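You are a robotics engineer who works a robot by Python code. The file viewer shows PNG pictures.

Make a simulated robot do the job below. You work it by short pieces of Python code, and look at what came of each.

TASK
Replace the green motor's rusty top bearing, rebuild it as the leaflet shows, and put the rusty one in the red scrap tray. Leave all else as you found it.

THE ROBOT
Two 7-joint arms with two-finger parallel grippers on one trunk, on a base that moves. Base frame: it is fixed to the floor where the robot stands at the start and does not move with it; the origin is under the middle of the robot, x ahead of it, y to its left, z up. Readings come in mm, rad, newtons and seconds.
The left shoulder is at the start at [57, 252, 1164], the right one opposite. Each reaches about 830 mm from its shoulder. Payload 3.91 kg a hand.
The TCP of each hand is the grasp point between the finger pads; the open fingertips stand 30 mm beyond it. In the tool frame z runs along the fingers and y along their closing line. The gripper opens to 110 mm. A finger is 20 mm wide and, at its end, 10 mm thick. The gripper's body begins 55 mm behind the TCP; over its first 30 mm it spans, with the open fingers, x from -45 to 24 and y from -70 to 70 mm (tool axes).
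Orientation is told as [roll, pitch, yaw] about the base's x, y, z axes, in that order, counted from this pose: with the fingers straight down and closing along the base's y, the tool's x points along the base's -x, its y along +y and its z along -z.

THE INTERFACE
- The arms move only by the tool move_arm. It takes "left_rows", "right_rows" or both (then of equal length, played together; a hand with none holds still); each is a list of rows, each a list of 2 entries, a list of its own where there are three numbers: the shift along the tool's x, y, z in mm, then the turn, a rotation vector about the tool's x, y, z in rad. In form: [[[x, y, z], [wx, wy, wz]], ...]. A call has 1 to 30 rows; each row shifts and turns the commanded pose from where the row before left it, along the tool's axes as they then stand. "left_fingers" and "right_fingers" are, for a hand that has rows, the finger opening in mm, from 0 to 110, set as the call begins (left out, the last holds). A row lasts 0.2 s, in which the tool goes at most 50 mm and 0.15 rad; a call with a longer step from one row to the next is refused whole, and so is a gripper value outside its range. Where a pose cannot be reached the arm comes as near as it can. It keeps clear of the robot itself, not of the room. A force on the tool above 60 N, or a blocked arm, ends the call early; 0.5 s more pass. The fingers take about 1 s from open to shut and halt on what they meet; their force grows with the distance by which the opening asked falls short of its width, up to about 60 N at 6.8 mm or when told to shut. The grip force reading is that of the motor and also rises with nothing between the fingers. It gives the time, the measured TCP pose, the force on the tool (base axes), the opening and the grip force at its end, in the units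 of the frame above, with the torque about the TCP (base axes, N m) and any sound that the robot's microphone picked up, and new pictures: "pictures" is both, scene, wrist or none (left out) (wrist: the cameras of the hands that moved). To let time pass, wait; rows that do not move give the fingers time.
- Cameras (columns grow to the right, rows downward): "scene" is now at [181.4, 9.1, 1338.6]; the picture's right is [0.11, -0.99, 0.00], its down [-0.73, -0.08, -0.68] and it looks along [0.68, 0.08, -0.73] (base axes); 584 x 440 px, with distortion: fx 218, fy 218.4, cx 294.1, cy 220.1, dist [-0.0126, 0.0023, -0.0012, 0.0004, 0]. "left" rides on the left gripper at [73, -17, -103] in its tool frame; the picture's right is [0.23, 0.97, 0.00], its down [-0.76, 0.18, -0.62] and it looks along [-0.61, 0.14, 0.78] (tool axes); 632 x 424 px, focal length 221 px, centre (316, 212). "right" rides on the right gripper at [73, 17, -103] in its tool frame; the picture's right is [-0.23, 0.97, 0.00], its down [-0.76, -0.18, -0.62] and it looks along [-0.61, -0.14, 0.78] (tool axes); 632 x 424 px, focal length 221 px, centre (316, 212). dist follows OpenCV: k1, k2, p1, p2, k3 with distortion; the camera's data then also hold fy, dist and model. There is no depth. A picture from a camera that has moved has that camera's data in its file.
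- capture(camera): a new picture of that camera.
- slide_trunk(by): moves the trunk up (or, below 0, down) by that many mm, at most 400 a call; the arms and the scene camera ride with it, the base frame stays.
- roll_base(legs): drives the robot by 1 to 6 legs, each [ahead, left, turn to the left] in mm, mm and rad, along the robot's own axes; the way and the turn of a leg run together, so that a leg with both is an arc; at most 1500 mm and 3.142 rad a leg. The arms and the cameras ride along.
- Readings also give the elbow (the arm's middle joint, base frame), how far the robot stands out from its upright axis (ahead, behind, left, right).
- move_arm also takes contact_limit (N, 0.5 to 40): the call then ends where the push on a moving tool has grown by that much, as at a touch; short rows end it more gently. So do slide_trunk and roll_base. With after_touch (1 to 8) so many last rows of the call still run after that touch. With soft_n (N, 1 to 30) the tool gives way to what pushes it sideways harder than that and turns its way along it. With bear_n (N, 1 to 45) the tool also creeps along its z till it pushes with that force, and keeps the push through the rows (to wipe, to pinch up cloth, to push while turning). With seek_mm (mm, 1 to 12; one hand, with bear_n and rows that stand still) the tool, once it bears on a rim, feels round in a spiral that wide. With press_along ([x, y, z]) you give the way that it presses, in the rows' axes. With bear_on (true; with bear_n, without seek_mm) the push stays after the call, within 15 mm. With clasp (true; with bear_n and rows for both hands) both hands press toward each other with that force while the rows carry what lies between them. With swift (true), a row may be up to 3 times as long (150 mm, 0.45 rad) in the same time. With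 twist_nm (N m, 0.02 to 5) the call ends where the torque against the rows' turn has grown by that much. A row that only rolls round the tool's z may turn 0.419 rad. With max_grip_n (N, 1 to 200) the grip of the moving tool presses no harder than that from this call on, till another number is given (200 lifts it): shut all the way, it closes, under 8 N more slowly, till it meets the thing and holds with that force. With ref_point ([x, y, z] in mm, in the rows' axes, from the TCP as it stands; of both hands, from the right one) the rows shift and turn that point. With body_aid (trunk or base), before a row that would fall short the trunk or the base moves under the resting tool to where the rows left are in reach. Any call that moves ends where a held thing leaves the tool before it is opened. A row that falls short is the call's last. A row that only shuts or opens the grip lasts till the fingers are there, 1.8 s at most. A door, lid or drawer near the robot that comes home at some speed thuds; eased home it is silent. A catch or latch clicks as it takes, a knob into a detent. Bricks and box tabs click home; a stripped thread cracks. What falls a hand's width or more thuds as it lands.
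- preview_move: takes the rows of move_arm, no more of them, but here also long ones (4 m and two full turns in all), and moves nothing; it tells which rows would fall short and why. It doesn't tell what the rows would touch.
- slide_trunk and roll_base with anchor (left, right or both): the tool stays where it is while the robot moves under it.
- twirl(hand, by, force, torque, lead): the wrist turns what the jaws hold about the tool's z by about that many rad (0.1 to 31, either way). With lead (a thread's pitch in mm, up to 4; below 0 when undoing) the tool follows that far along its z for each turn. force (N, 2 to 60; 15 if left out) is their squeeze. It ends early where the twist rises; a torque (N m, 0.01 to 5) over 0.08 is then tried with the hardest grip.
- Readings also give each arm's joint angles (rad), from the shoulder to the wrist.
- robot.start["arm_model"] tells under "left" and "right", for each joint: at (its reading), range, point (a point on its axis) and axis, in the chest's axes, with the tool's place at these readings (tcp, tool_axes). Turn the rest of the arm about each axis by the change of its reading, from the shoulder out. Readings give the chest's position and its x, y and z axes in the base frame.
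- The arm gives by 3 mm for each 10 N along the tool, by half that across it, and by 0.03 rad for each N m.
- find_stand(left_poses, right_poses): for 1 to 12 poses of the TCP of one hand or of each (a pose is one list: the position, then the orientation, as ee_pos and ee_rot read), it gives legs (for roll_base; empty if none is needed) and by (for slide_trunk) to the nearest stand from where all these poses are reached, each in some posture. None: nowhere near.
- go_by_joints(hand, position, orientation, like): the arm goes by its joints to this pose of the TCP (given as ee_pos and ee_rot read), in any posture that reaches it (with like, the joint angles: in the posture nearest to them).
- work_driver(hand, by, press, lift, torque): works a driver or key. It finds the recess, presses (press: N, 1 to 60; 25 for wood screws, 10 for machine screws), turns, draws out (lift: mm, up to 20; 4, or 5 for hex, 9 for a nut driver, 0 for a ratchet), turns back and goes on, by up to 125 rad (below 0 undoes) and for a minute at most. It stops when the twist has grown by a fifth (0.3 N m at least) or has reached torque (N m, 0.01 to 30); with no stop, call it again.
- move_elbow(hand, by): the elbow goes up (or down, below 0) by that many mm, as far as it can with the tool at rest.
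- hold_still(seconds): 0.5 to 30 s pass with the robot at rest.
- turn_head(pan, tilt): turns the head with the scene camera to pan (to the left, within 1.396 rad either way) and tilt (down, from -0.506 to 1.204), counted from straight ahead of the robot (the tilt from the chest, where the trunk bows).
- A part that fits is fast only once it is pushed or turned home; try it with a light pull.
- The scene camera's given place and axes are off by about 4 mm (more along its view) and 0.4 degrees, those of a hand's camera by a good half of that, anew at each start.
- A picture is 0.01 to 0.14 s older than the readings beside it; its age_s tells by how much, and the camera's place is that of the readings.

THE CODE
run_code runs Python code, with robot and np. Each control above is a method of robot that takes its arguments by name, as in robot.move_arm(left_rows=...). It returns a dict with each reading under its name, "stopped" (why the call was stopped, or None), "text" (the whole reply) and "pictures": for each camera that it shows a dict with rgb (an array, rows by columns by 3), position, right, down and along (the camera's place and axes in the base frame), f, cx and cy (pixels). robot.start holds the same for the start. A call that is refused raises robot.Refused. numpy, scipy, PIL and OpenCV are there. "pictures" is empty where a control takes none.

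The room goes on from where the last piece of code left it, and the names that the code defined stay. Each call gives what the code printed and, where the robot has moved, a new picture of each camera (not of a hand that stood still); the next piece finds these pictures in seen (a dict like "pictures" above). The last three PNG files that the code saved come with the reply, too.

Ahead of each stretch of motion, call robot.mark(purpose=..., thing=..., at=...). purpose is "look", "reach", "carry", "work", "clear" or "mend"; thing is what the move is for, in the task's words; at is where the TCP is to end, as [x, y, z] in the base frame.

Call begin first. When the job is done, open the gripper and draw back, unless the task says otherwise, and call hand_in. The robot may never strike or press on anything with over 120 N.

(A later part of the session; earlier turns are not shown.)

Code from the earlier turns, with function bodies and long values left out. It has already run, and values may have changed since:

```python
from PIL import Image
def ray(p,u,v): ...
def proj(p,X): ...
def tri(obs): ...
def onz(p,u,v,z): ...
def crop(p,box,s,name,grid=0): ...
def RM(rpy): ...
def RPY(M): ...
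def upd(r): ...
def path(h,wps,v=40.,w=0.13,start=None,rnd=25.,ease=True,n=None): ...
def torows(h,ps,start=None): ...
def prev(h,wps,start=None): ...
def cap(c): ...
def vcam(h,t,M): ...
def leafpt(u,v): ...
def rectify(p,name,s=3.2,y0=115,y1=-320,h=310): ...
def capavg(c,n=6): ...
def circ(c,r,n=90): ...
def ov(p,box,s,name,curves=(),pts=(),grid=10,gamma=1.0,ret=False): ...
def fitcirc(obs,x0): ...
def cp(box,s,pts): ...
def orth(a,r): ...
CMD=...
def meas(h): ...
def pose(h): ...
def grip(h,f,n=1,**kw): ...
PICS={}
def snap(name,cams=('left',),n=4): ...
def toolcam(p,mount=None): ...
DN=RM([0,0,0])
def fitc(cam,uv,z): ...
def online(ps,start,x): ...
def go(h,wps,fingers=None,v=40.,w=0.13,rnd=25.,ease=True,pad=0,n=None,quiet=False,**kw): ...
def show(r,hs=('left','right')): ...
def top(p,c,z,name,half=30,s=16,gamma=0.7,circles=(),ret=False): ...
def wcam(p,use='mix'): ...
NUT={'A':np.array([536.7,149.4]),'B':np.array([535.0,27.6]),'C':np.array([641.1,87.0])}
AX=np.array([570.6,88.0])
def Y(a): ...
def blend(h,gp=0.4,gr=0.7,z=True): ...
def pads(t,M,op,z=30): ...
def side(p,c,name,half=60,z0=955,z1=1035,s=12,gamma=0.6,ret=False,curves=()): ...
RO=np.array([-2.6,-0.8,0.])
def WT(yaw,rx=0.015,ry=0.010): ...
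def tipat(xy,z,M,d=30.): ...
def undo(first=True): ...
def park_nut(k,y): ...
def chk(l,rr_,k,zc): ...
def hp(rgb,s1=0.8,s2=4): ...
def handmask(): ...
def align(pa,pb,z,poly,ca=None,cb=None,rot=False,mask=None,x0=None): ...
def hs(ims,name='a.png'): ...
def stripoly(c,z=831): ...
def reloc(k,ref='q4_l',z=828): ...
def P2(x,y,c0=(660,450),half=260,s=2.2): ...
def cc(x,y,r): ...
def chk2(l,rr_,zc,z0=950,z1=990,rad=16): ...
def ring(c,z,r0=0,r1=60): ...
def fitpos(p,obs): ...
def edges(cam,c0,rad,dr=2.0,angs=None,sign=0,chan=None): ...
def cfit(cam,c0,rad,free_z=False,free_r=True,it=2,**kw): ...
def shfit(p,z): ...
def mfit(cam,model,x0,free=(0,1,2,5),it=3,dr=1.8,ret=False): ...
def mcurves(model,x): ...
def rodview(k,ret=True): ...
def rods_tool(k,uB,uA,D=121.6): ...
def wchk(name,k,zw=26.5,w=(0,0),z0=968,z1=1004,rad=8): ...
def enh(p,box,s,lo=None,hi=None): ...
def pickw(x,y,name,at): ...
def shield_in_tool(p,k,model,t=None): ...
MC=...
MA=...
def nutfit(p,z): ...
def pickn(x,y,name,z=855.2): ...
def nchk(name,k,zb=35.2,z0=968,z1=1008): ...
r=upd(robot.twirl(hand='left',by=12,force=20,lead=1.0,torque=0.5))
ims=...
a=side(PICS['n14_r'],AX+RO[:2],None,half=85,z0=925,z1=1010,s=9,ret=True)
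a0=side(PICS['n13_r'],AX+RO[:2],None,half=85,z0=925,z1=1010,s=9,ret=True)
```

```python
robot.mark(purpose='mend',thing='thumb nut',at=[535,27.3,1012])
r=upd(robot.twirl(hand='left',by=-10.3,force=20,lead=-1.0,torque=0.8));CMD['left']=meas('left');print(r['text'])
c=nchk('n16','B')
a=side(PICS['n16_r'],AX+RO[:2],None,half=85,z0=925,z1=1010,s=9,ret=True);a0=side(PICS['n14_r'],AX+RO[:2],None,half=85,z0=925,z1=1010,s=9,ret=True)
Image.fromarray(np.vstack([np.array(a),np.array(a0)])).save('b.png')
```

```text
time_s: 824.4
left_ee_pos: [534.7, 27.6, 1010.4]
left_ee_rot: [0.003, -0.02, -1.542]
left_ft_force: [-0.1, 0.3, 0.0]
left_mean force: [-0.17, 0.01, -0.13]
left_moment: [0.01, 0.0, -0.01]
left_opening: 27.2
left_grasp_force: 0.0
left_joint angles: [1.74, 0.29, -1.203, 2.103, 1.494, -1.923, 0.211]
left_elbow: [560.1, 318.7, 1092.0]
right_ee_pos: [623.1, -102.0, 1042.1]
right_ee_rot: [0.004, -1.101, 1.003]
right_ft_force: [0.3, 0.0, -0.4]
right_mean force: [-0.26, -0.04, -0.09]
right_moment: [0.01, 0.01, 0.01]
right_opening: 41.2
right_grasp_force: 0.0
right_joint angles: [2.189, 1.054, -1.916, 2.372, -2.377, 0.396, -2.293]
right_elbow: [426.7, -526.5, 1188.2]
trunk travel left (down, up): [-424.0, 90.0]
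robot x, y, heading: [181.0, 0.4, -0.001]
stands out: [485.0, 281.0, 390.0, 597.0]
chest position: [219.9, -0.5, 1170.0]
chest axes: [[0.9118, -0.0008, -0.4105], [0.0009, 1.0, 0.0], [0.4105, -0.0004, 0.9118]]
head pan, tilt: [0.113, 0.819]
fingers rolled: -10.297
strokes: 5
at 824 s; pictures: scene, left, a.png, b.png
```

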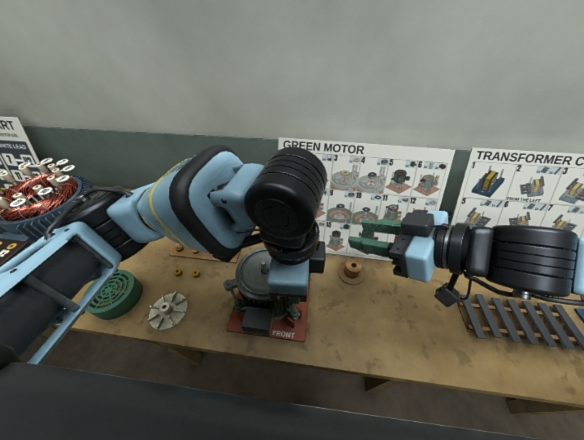

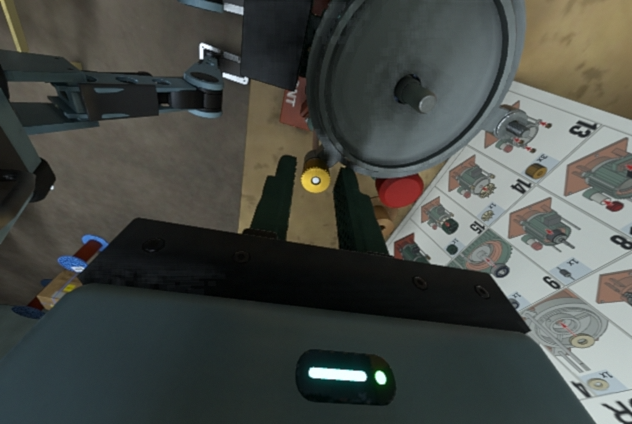

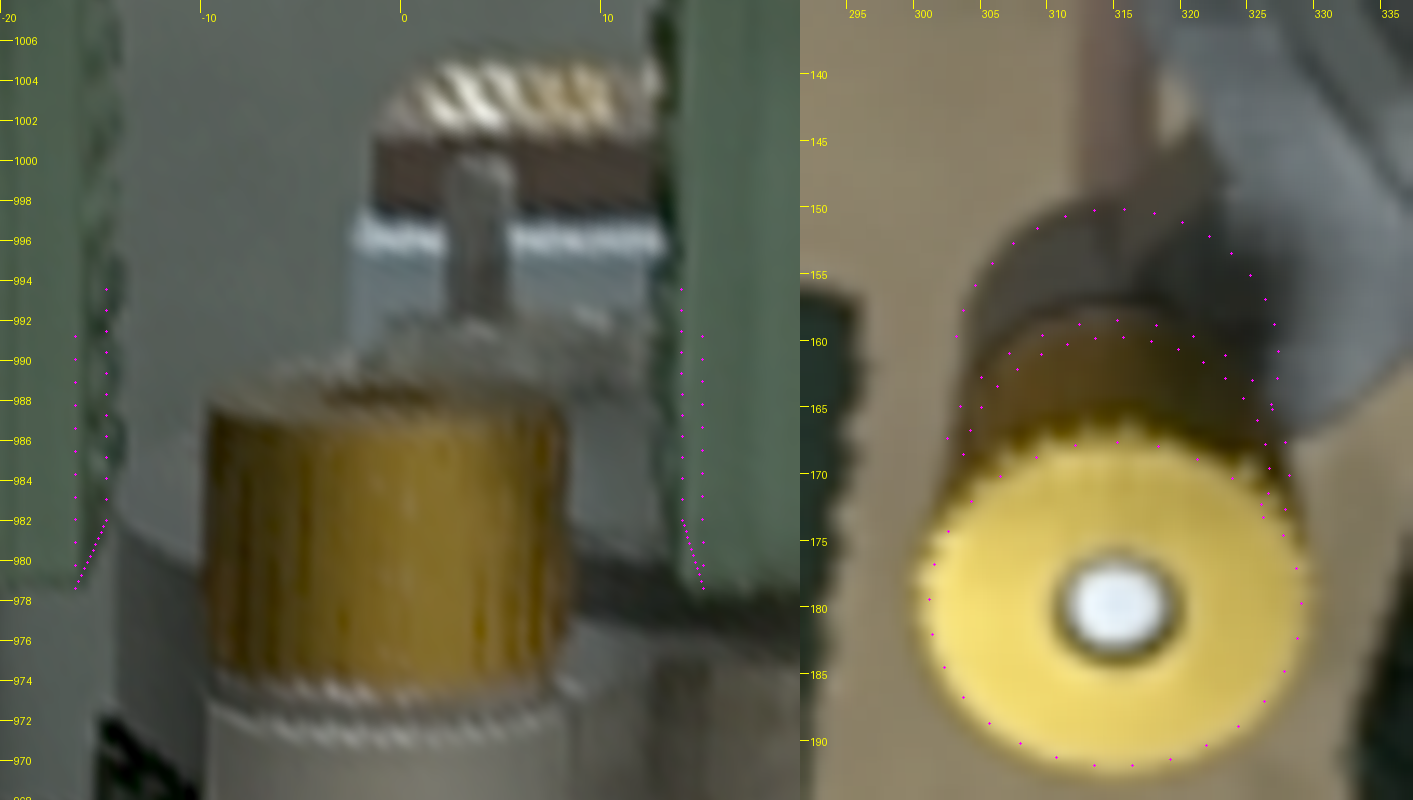

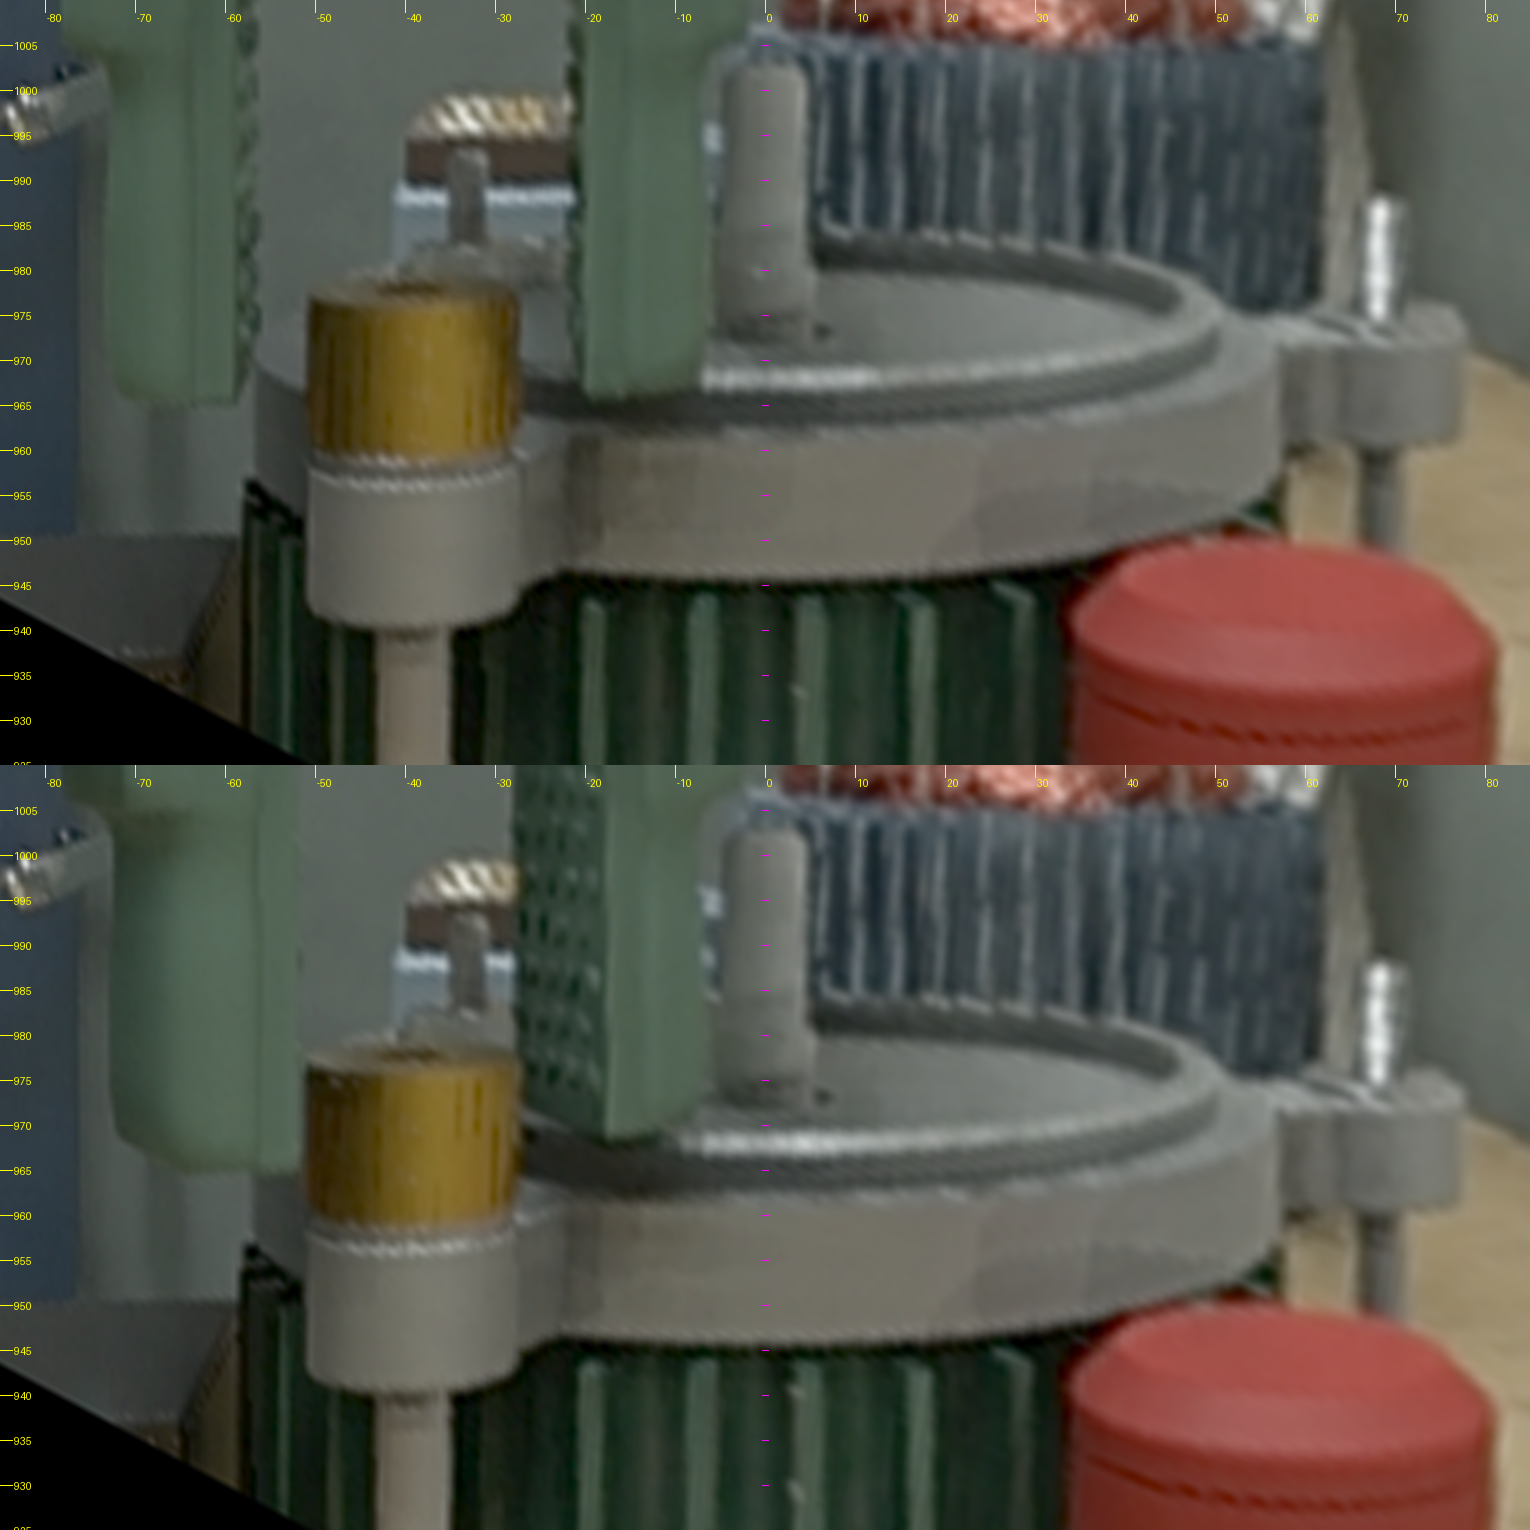

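```python
robot.mark(purpose='reach',thing='thumb nut',at=[623.6,300.5,855])
t,M=CMD['left']
go('left',[(t+[0,0,14],None)],v=14,ease=False,quiet=True)
r=go('left',[((536,30,1052),Y(-1.45)),((595,200,1052),Y(-0.6)),((623.4,300.2,950),DN),((623.4,300.2,870),DN)],v=42,rnd=25,fingers=28)
l=snap('n20')
c=toolcam(l);print(cfit(c,(0,0,37),9,sign=-1,dr=3,it=3,angs=np.arange(70,291,5)),cfit(c,(0,0,37),3,sign=1,dr=2.5,it=3))
ov(c,(290,140,340,195),14,'a.png',gamma=0.8,curves=[circ((0,0,37),9,30),circ((0,0,37),3,14),circ((0,0,50),9,30)],grid=5)
```

```text
left pos [624.9 301.4 868.7] cmd [623.4 300.2 870. ] rot [-0.003  0.    -0.001] F [-0.2, 0.3, -0.7] M [0.02, 0.02, 0.0] open 28.2 grip 0.0 q [ 1.7   1.06 -1.54  1.97  1.35 -1.42  0.93]
   t 828.8 stopped None {}
(array([ 0.1 , -0.21, 37.  ]), np.float64(9.22), 0.1, 44) (array([-0.1 , -0.14, 37.  ]), np.float64(3.19), 0.1, 60)
at 829 s; pictures: scene, left, a.png
```

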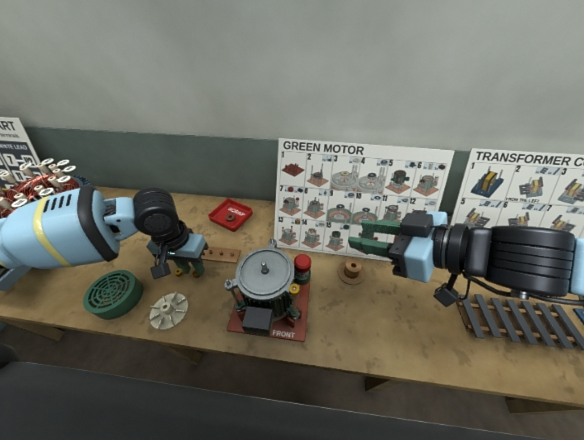

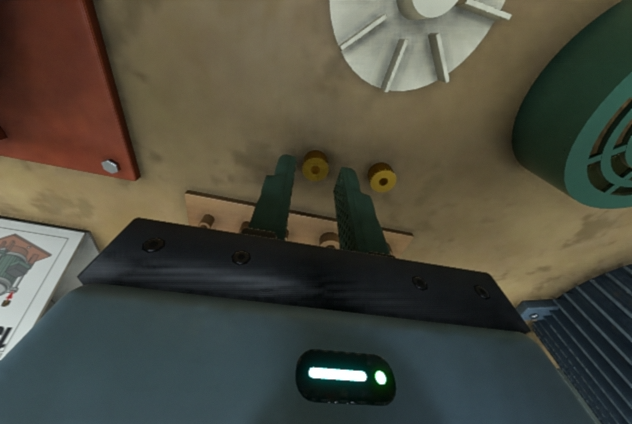

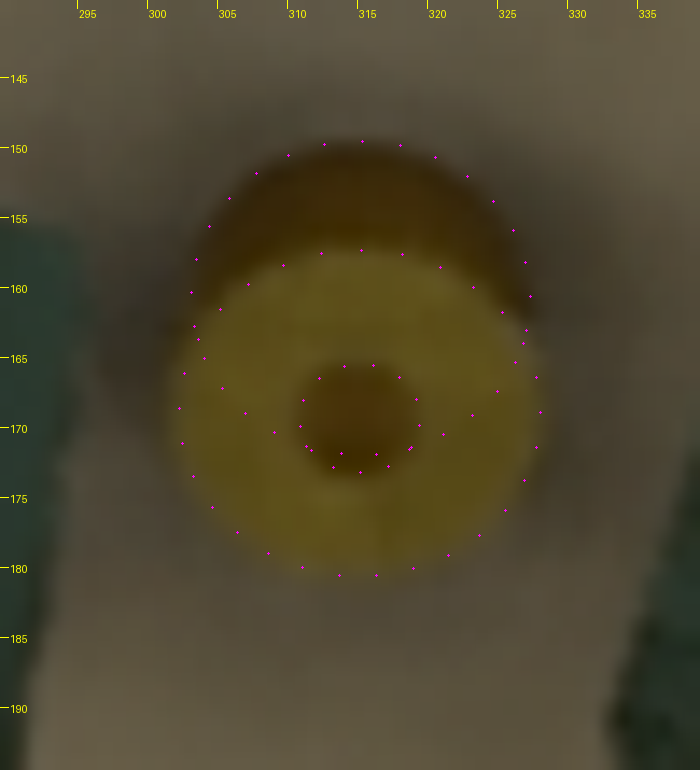

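```python
pickn(623.3,300.1,'n21',z=855.6)
```

```text
left pos [623.4 301.6 855.5] cmd [623.3 300.1 855.6] rot [-0.001  0.     0.   ] F [-0.7, 0.0, -0.1] M [-0.01, 0.0, -0.01] open 28.2 grip 0.1 q [ 1.72  1.05 -1.59  1.97  1.34 -1.38  0.94]
   t 830.3 stopped None {}
(array([-1.21,  0.28, 22.6 ]), np.float64(3.22), 0.05, 60)
left pos [623.4 301.6 855.5] cmd [624.3 300.3 855.6] rot [-0.003 -0.002  0.   ] F [0.4, 0.1, -0.2] M [0.01, -0.02, 0.06] open 28.2 grip 0.1 q [ 1.72  1.05 -1.59  1.97  1.34 -1.38  0.94]
   t 830.6 stopped None {}
left pos [624.3 301.6 855. ] cmd [624.3 300.3 855.6] rot [-0.001  0.     0.   ] F [-0.6, 0.1, 0.0] M [-0.02, -0.01, 0.02] open 16.0 grip 17.5 q [ 1.72  1.05 -1.59  1.96  1.34 -1.39  0.94]
   t 832.0 stopped None {'left_mean force': [0.03, 0.0, 0.06], 'right_mean force': [-0.18, -0.08, 0.01]}
(array([-0.01, -0.29, 22.6 ]), np.float64(3.11), 0.38, 60)
at 832 s; pictures: scene, left, a.png
```

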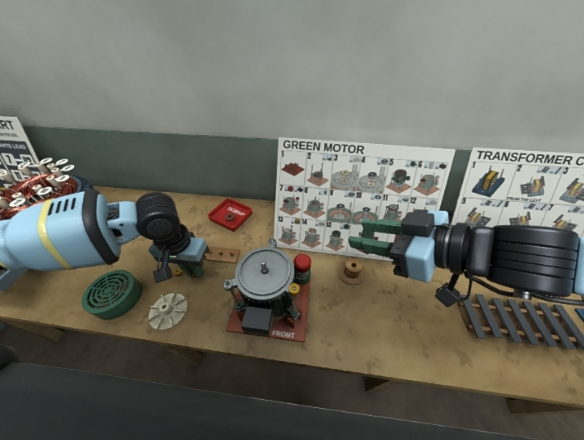

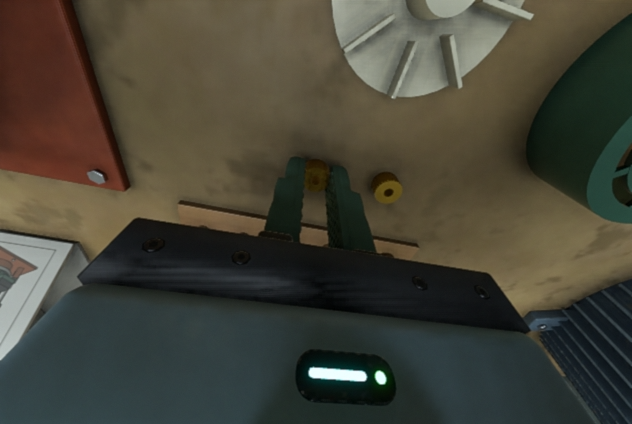

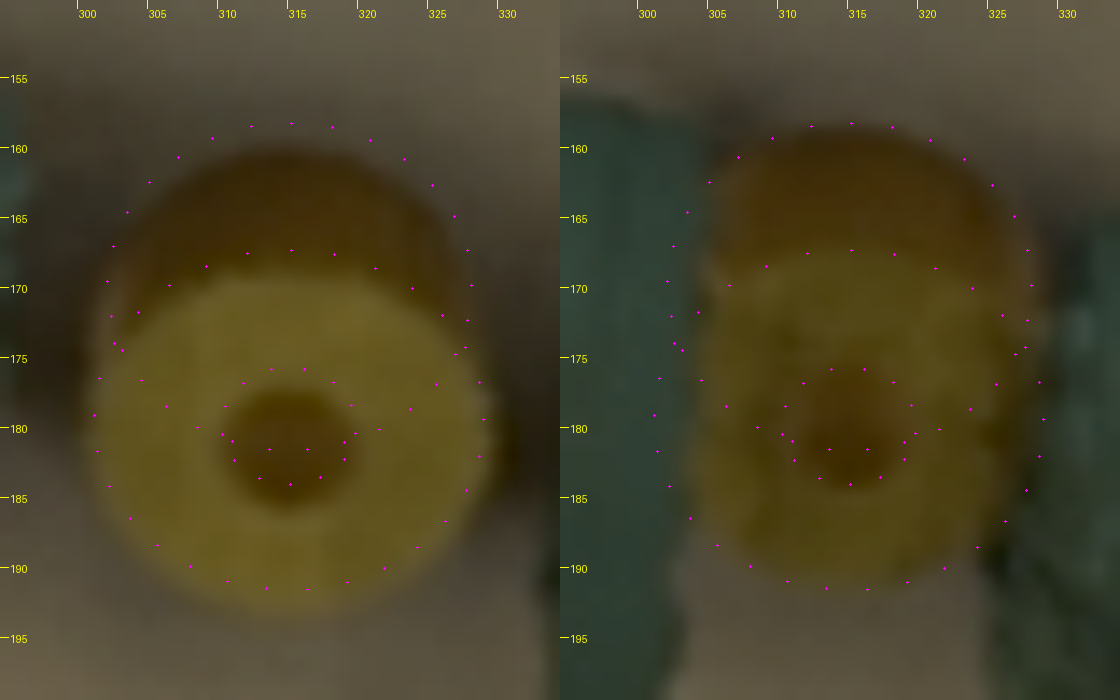

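```python
s=PICS['m0_s']
print('leaflet foot',onz(s,273.5,247,820),onz(s,380,259,820))
o,d=ray(s,278.5,138.5)
for x in(740,780,820,860):print(x,(o+d*(x-o[0])/d[0]).round())
robot.mark(purpose='carry',thing='thumb nut',at=[640,87,1014.5])
r=go('left',[((624,298,960),None),((636,180,1055),Y(0.25)),((639.3,86.4,1055),Y(0.42)),((639.3,86.4,1026),Y(0.42))],v=38,rnd=25)
c=nchk('n22','C')
print(shield_in_tool(PICS['n22_l'],'C',MC[:3]))
```

```text
leaflet foot [730.7439 111.4011 820.    ] [ 723.4229 -191.934   820.    ]
740 [ 740.   81. 1148.]
780 [ 780.   88. 1128.]
820 [ 820.   96. 1108.]
860 [ 860.  104. 1088.]
left pos [ 640.5   86.1 1027.4] cmd [ 639.3   86.4 1026. ] rot [0.001 0.001 0.416] F [0.1, -0.1, 0.2] M [-0.02, -0.04, -0.01] open 16.0 grip 17.9 q [ 2.02  0.48 -1.44  1.83  1.63 -1.7   1.78]
   t 834.8 stopped None {}
(array([62.33  , 29.49  , 54.35  ,  0.0008, -0.0012,  0.4314]), 0.18, 90, array([-1.26,  0.22, 54.26]), array([-1.24,  0.23, 39.96]))
at 835 s; pictures: scene, left, a.png
```

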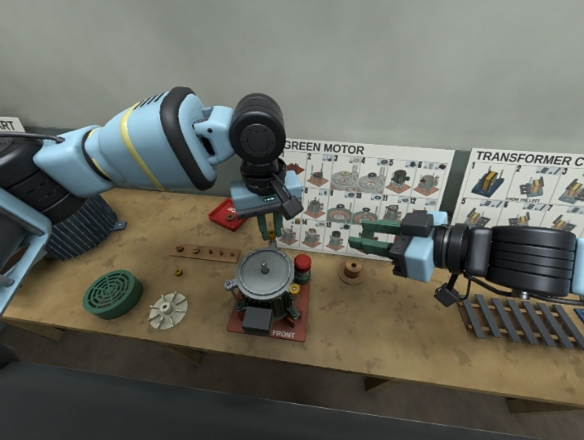

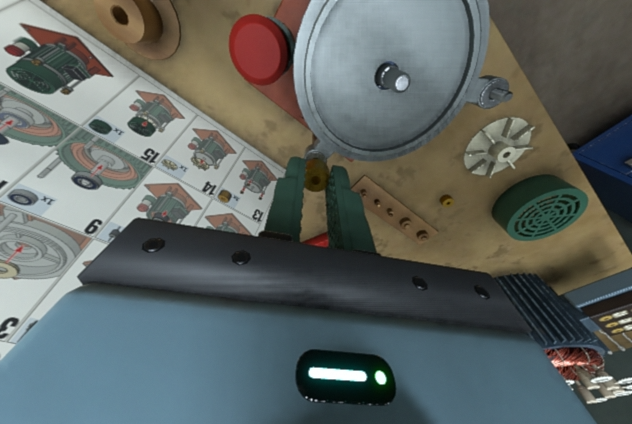

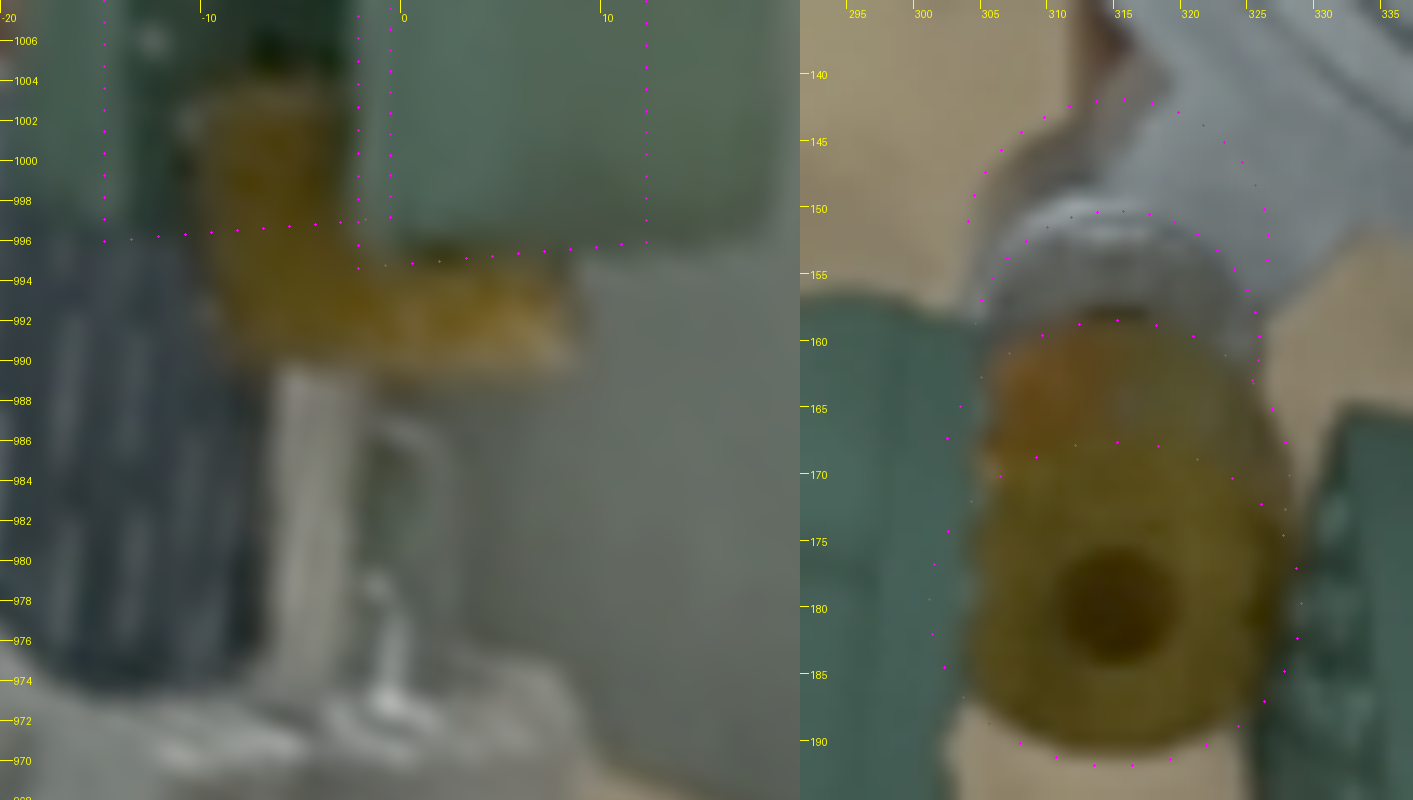

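```python
t=CMD['left'][0].copy()
r=go('left',[(t+[0.55,0.05,-1],None),(t+[0.55,0.05,-14],None)],v=1.1,rnd=0.1,ease=False,contact_limit=3)
c=nchk('n23','C')
```

```text
left pos [ 640.2   85.9 1014.4] cmd [ 639.8   86.4 1014.4] rot [0.002 0.001 0.425] F [0.0, 0.3, 0.7] M [0.03, -0.05, 0.02] open 16.0 grip 17.5 q [ 2.    0.48 -1.46  1.83  1.61 -1.68  1.78]
   t 837.6 stopped stopped in row 12 (left hand): the force on the tool changed by as much as was asked; the commanded pose now lies on the row's line, as far along as the tool got {}
at 838 s; pictures: scene, left, a.png
```

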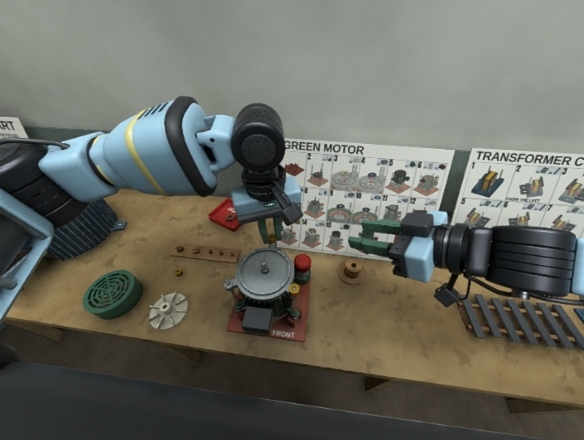

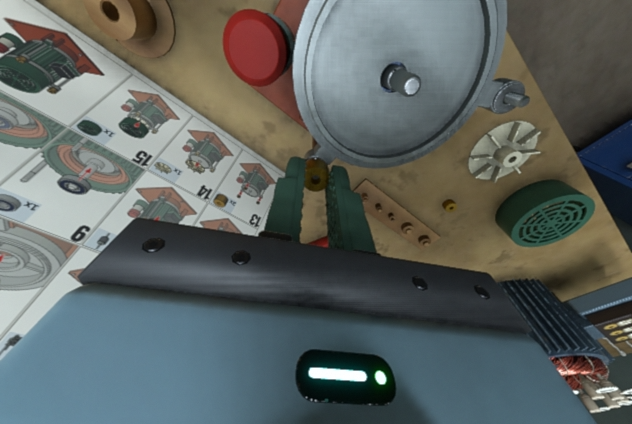

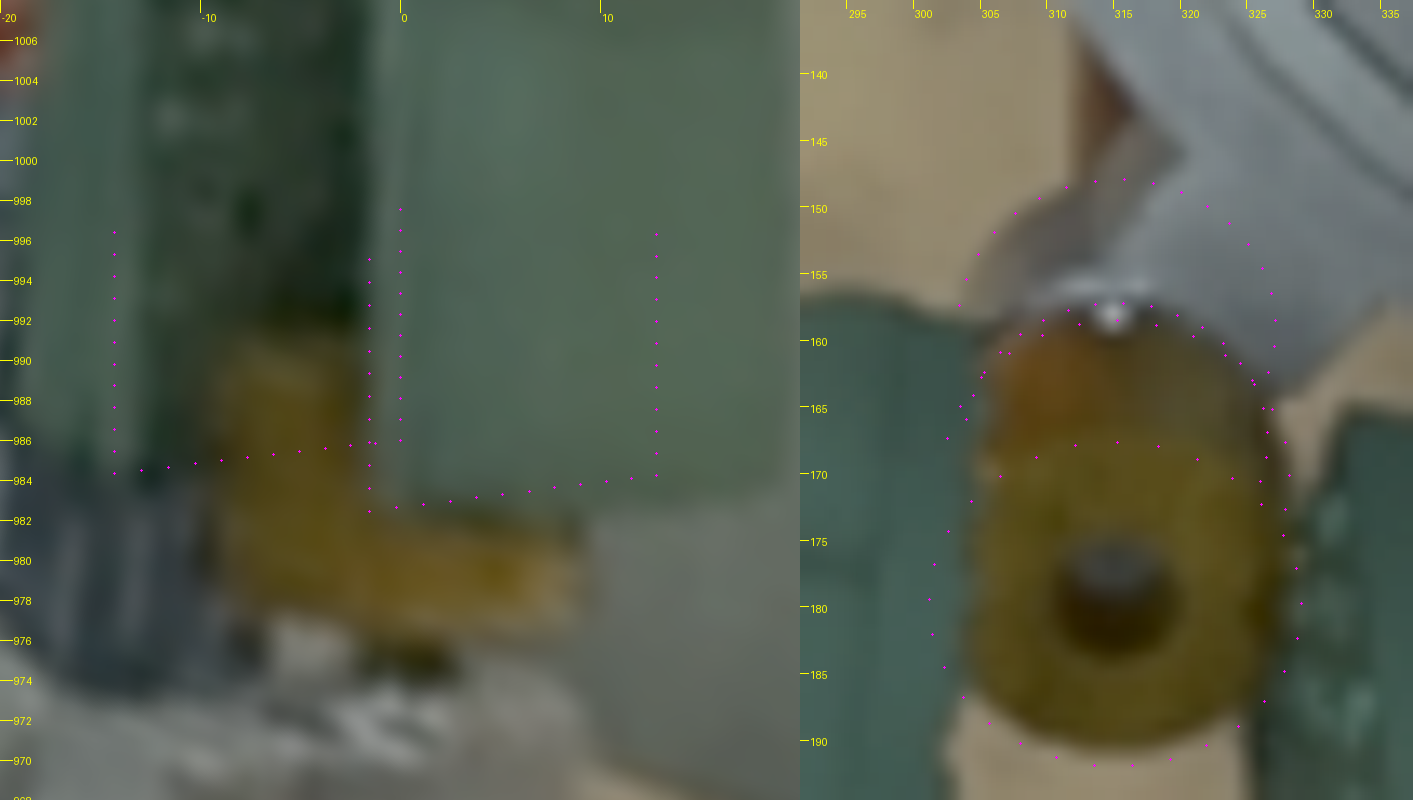

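```python
robot.mark(purpose='work',thing='thumb nut',at=[640,86.5,1010.5])
t=CMD['left'][0].copy()
go('left',[(t+[0,0,-0.8],None)],v=1,ease=False)
r=upd(robot.twirl(hand='left',by=23.7,force=20,lead=1.0));CMD['left']=meas('left');show(r,('left',))
c=nchk('n24','C')
a=side(PICS['n24_r'],AX+RO[:2],None,half=85,z0=925,z1=1010,s=9,ret=True);a0=side(PICS['f4_r'],AX+RO[:2],None,half=85,z0=925,z1=1010,s=9,ret=True)
Image.fromarray(np.vstack([np.array(a),np.array(a0)])).save('b.png')
```

```text
left pos [ 640.2   85.9 1014.4] cmd [ 639.8   86.4 1013.6] rot [0.    0.001 0.425] F [2.8, -0.3, 2.4] M [0.03, -0.03, -0.04] open 16.0 grip 17.1 q [ 2.    0.48 -1.46  1.83  1.61 -1.68  1.78]
   t 838.0 stopped None {}
left pos [ 641.8   87.7 1011.5] cmd [ 641.8   87.7 1011.5] rot [ 0.001 -0.007  2.332] F [0.8, -0.4, 0.3] M [0.0, -0.01, -0.03] open 26.1 grip 0.1 q [ 1.74  0.42 -1.16  1.83  1.43 -1.93 -2.61]
   t 903.4 stopped None {'left_mean force': [0.02, -0.19, -0.22], 'right_mean force': [0.09, 0.03, 0.02], 'fingers rolled': 23.213, 'strokes': 8}
at 903 s; pictures: scene, left, a.png, b.png
```

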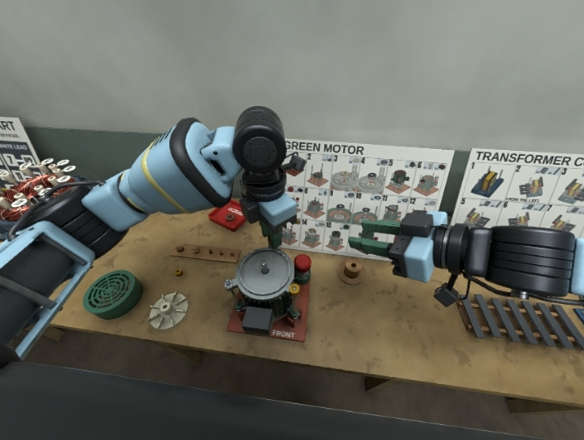

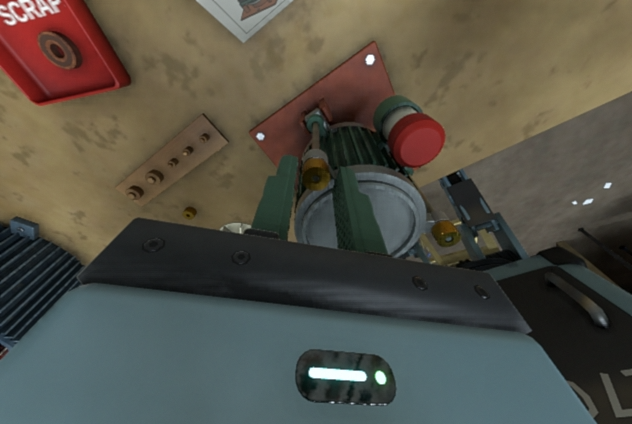

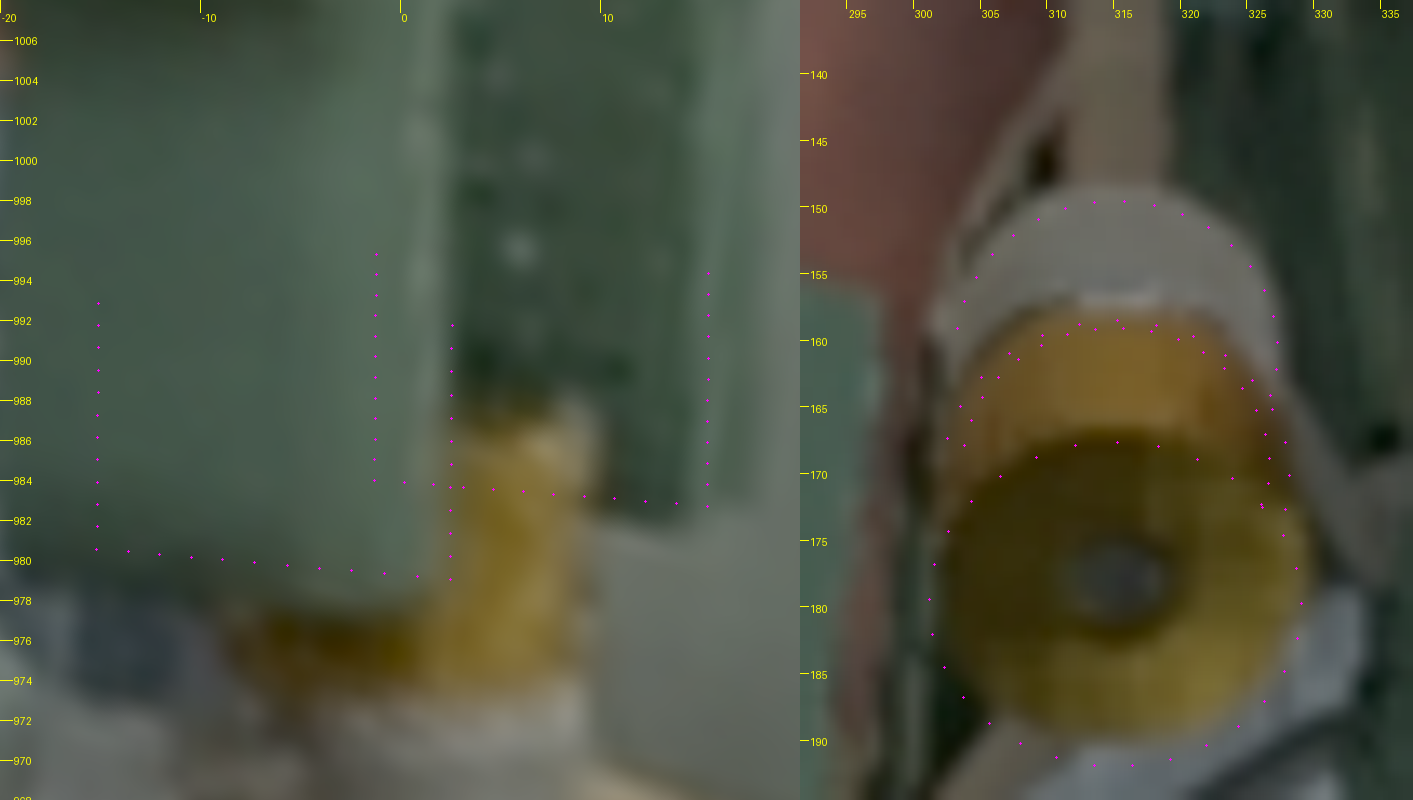

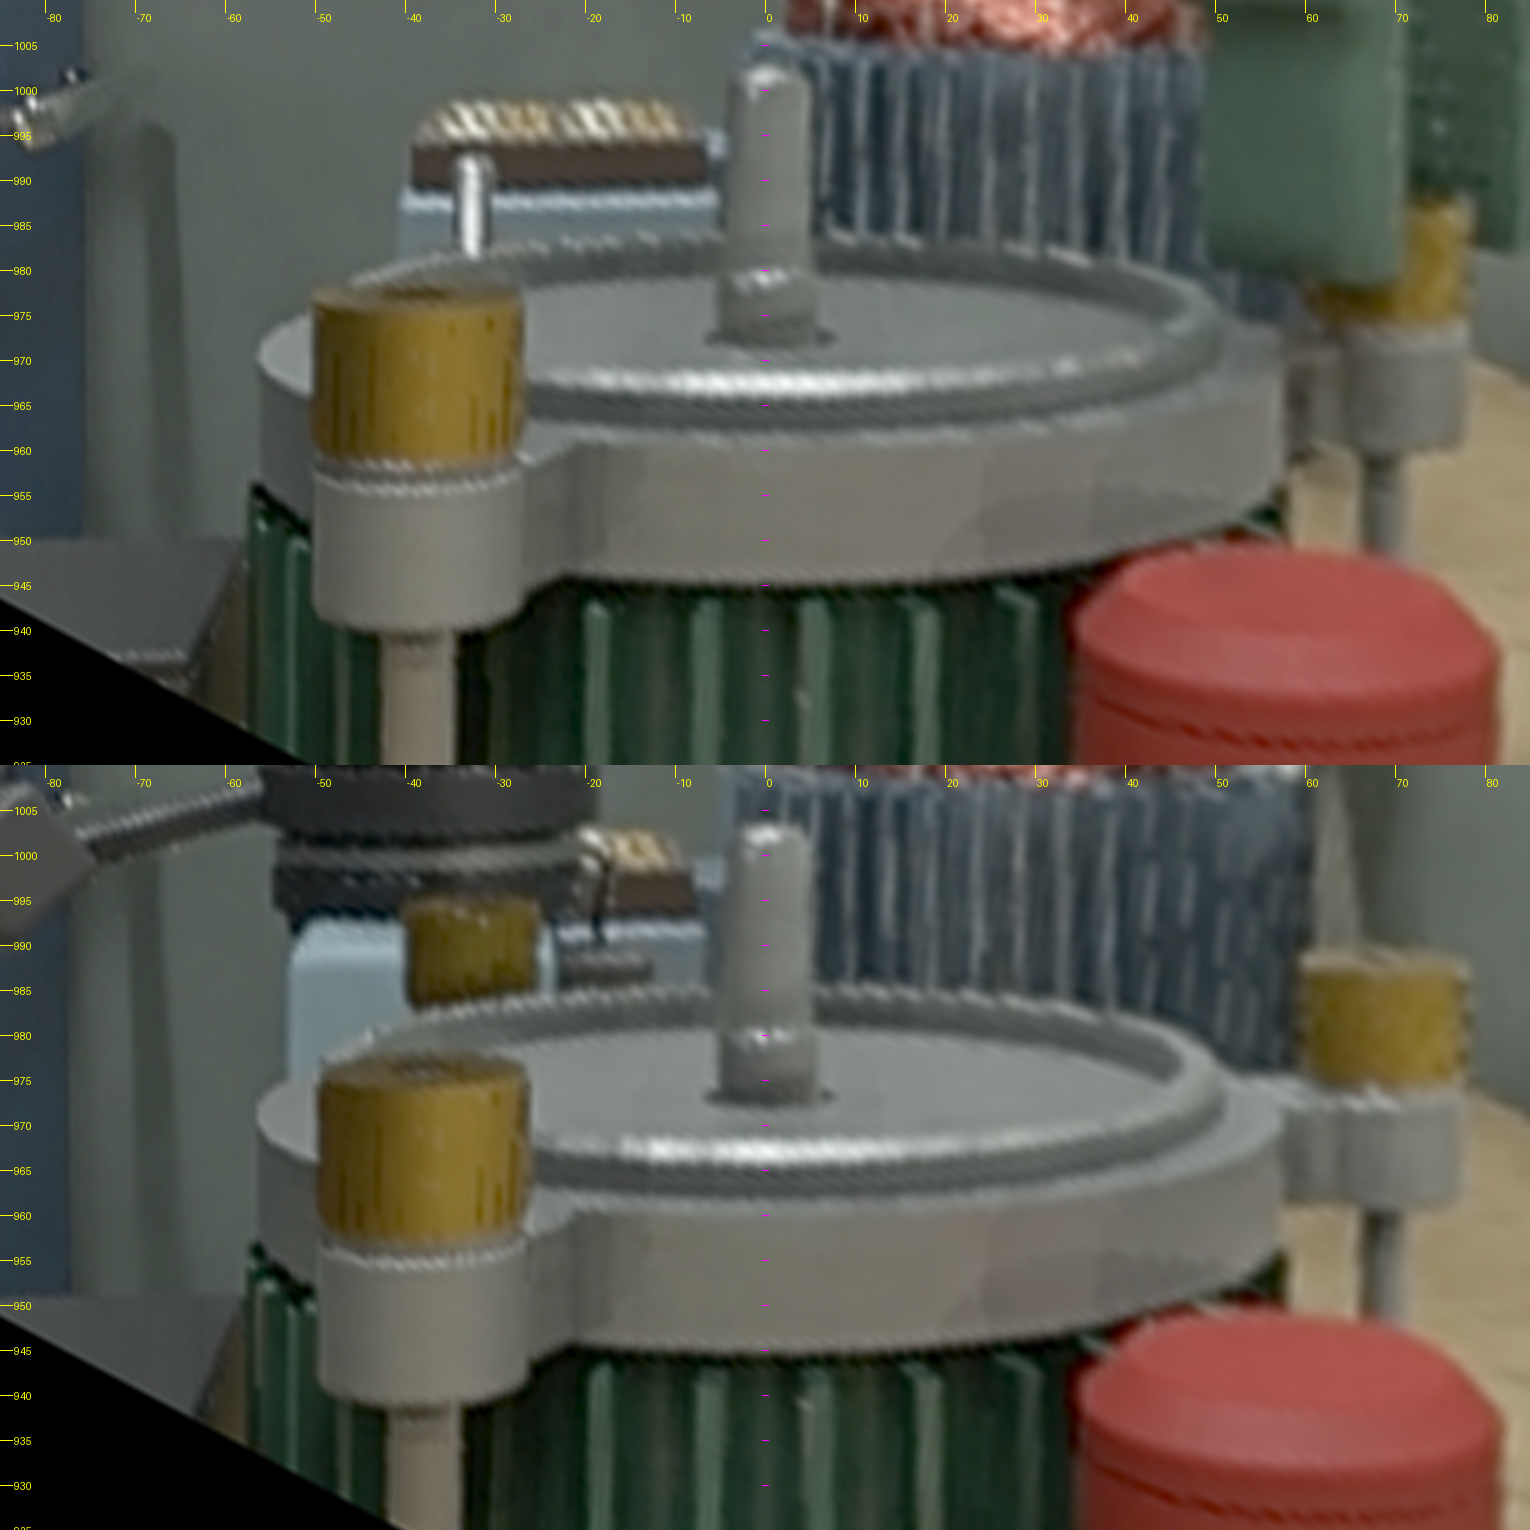

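```python
robot.mark(purpose='reach',thing='thumb nut',at=[623.5,350.5,855])
t,M=CMD['left']
go('left',[(t+[0,0,14],None)],v=14,ease=False,quiet=True)
r=go('left',[((641,95,1052),Y(-3.7)),((635,200,1052),Y(-2.4)),((626,320,1010),Y(-1.0)),((623.3,350.2,930),DN),((623.3,350.2,870),DN)],v=42,w=0.145,rnd=25,fingers=28)
l=snap('n30')
c=toolcam(l);print(cfit(c,(0,0,37),9,sign=-1,dr=3,it=3,angs=np.arange(70,291,5)),cfit(c,(0,0,37),3,sign=1,dr=2.5,it=3))
ov(c,(290,140,340,195),14,'a.png',gamma=0.8,curves=[circ((0,0,37),9,30),circ((0,0,37),3,14),circ((0,0,50),9,30)],grid=5)
```

```text
left pos [623.9 350.3 870.7] cmd [623.3 350.2 870. ] rot [ 0.004  0.002 -0.001] F [0.8, 0.9, -0.4] M [0.01, 0.0, -0.02] open 28.2 grip 0.1 q [ 1.75  1.16 -1.6   1.95  1.39 -1.38  0.8 ]
   t 911.2 stopped None {}
(array([ 1.53,  0.07, 37.  ]), np.float64(9.04), 0.13, 41) (array([ 1.52,  0.17, 37.  ]), np.float64(3.18), 0.05, 60)
at 911 s; pictures: scene, left, a.png
```

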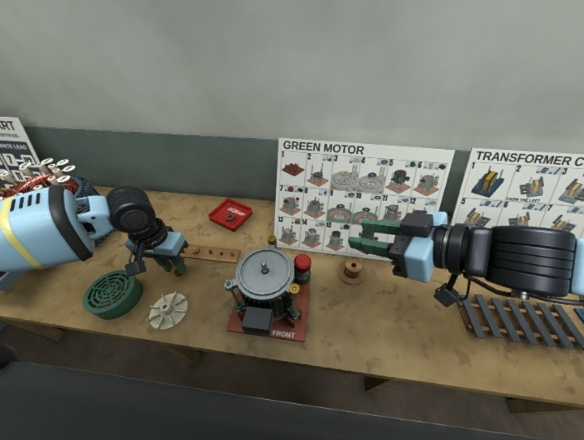

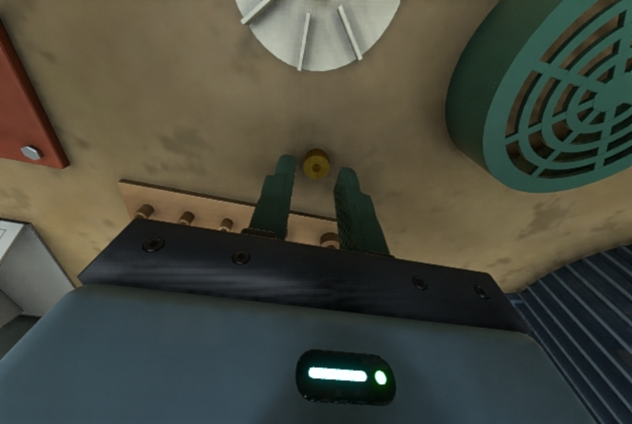

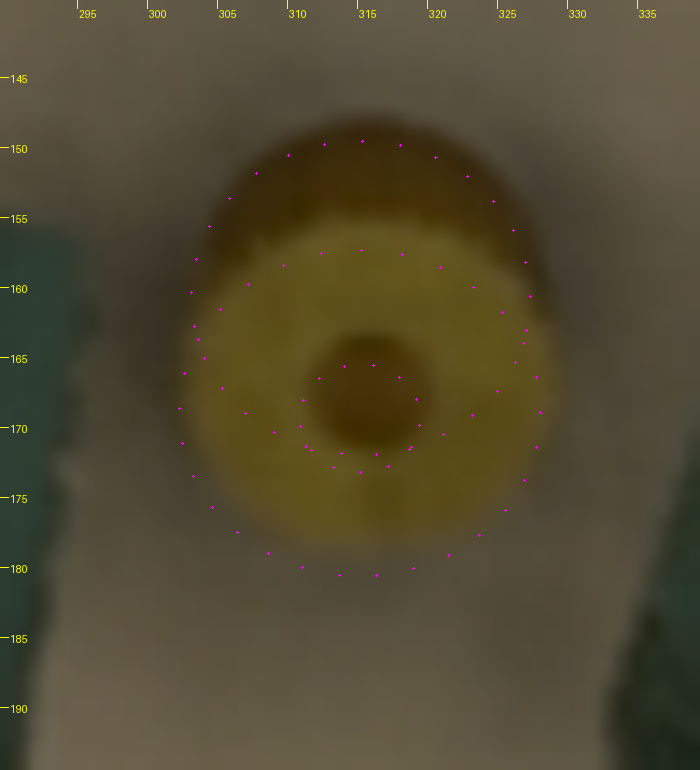

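```python
pickn(622.5,350.3,'n31',z=855.2)
```

```text
left pos [621.2 349.3 856.1] cmd [622.5 350.3 855.2] rot [ 0.004  0.002 -0.001] F [-0.6, -1.5, 0.3] M [0.0, 0.0, -0.01] open 28.2 grip 0.1 q [ 1.72  1.15 -1.61  1.93  1.36 -1.35  0.8 ]
   t 912.7 stopped None {}
(array([ 0.54,  0.81, 22.2 ]), np.float64(3.18), 0.05, 60)
left pos [622.9 349.6 856.3] cmd [622.5 350.3 855.2] rot [ 0.004  0.002 -0.001] F [-0.1, 0.2, -1.2] M [-0.03, 0.0, 0.01] open 17.2 grip 16.3 q [ 1.72  1.15 -1.61  1.93  1.36 -1.35  0.8 ]
   t 913.9 stopped None {'left_mean force': [0.16, 0.11, -0.08], 'right_mean force': [0.22, 0.4, -0.17]}
(array([ 0.58,  0.01, 22.2 ]), np.float64(3.14), 0.14, 60)
at 914 s; pictures: scene, left, a.png
```

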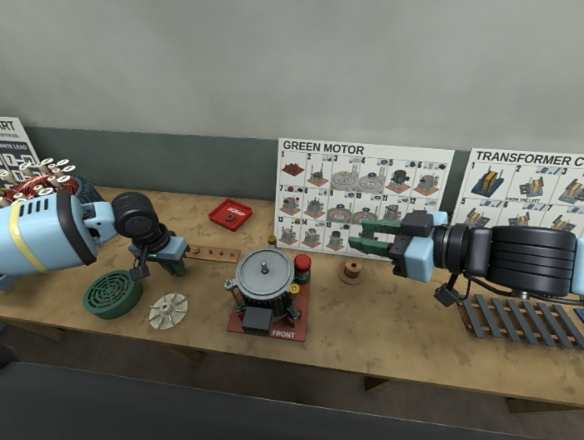

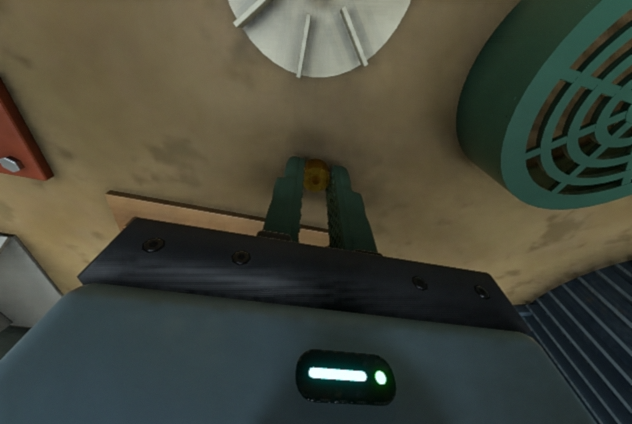

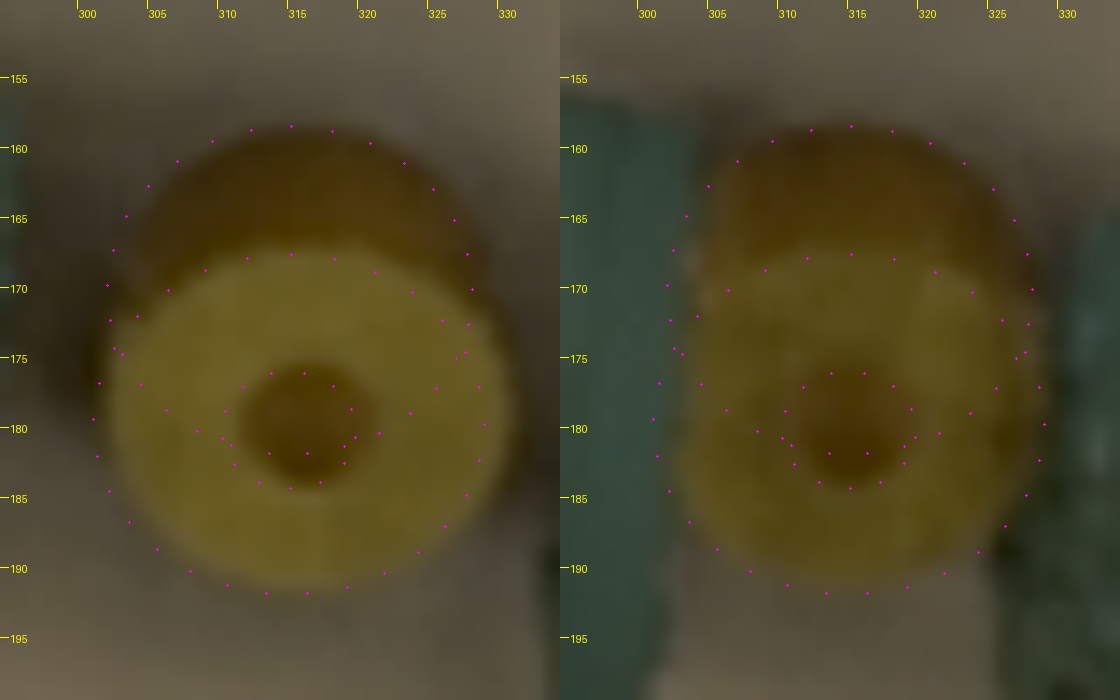

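```python
robot.mark(purpose='carry',thing='thumb nut',at=[535.6,149,1015])
r=go('left',[((621,346,950),None),((570,230,1050),Y(-0.4)),((535.4,148.8,1050),Y(-0.63)),((535.4,148.8,1027),Y(-0.63))],v=38,rnd=20)
c=nchk('n32','A',zb=36.1)
print(shield_in_tool(PICS['n32_l'],'A',MA))
```

```text
left pos [ 532.5  148.8 1027.9] cmd [ 535.4  148.8 1027. ] rot [ 0.001 -0.001 -0.629] F [0.3, -0.1, -0.6] M [-0.01, -0.03, 0.02] open 17.2 grip 16.6 q [ 2.04  0.74 -1.42  2.3   1.72 -1.69  0.94]
   t 916.8 stopped None {}
(array([-66.4   , -27.32  ,  54.68  ,   0.0007,   0.0013,  -0.6139]), 0.42, 101, array([-2.87,  2.07, 54.65]), array([-2.88,  2.09, 40.35]))
at 917 s; pictures: scene, left, a.png
```

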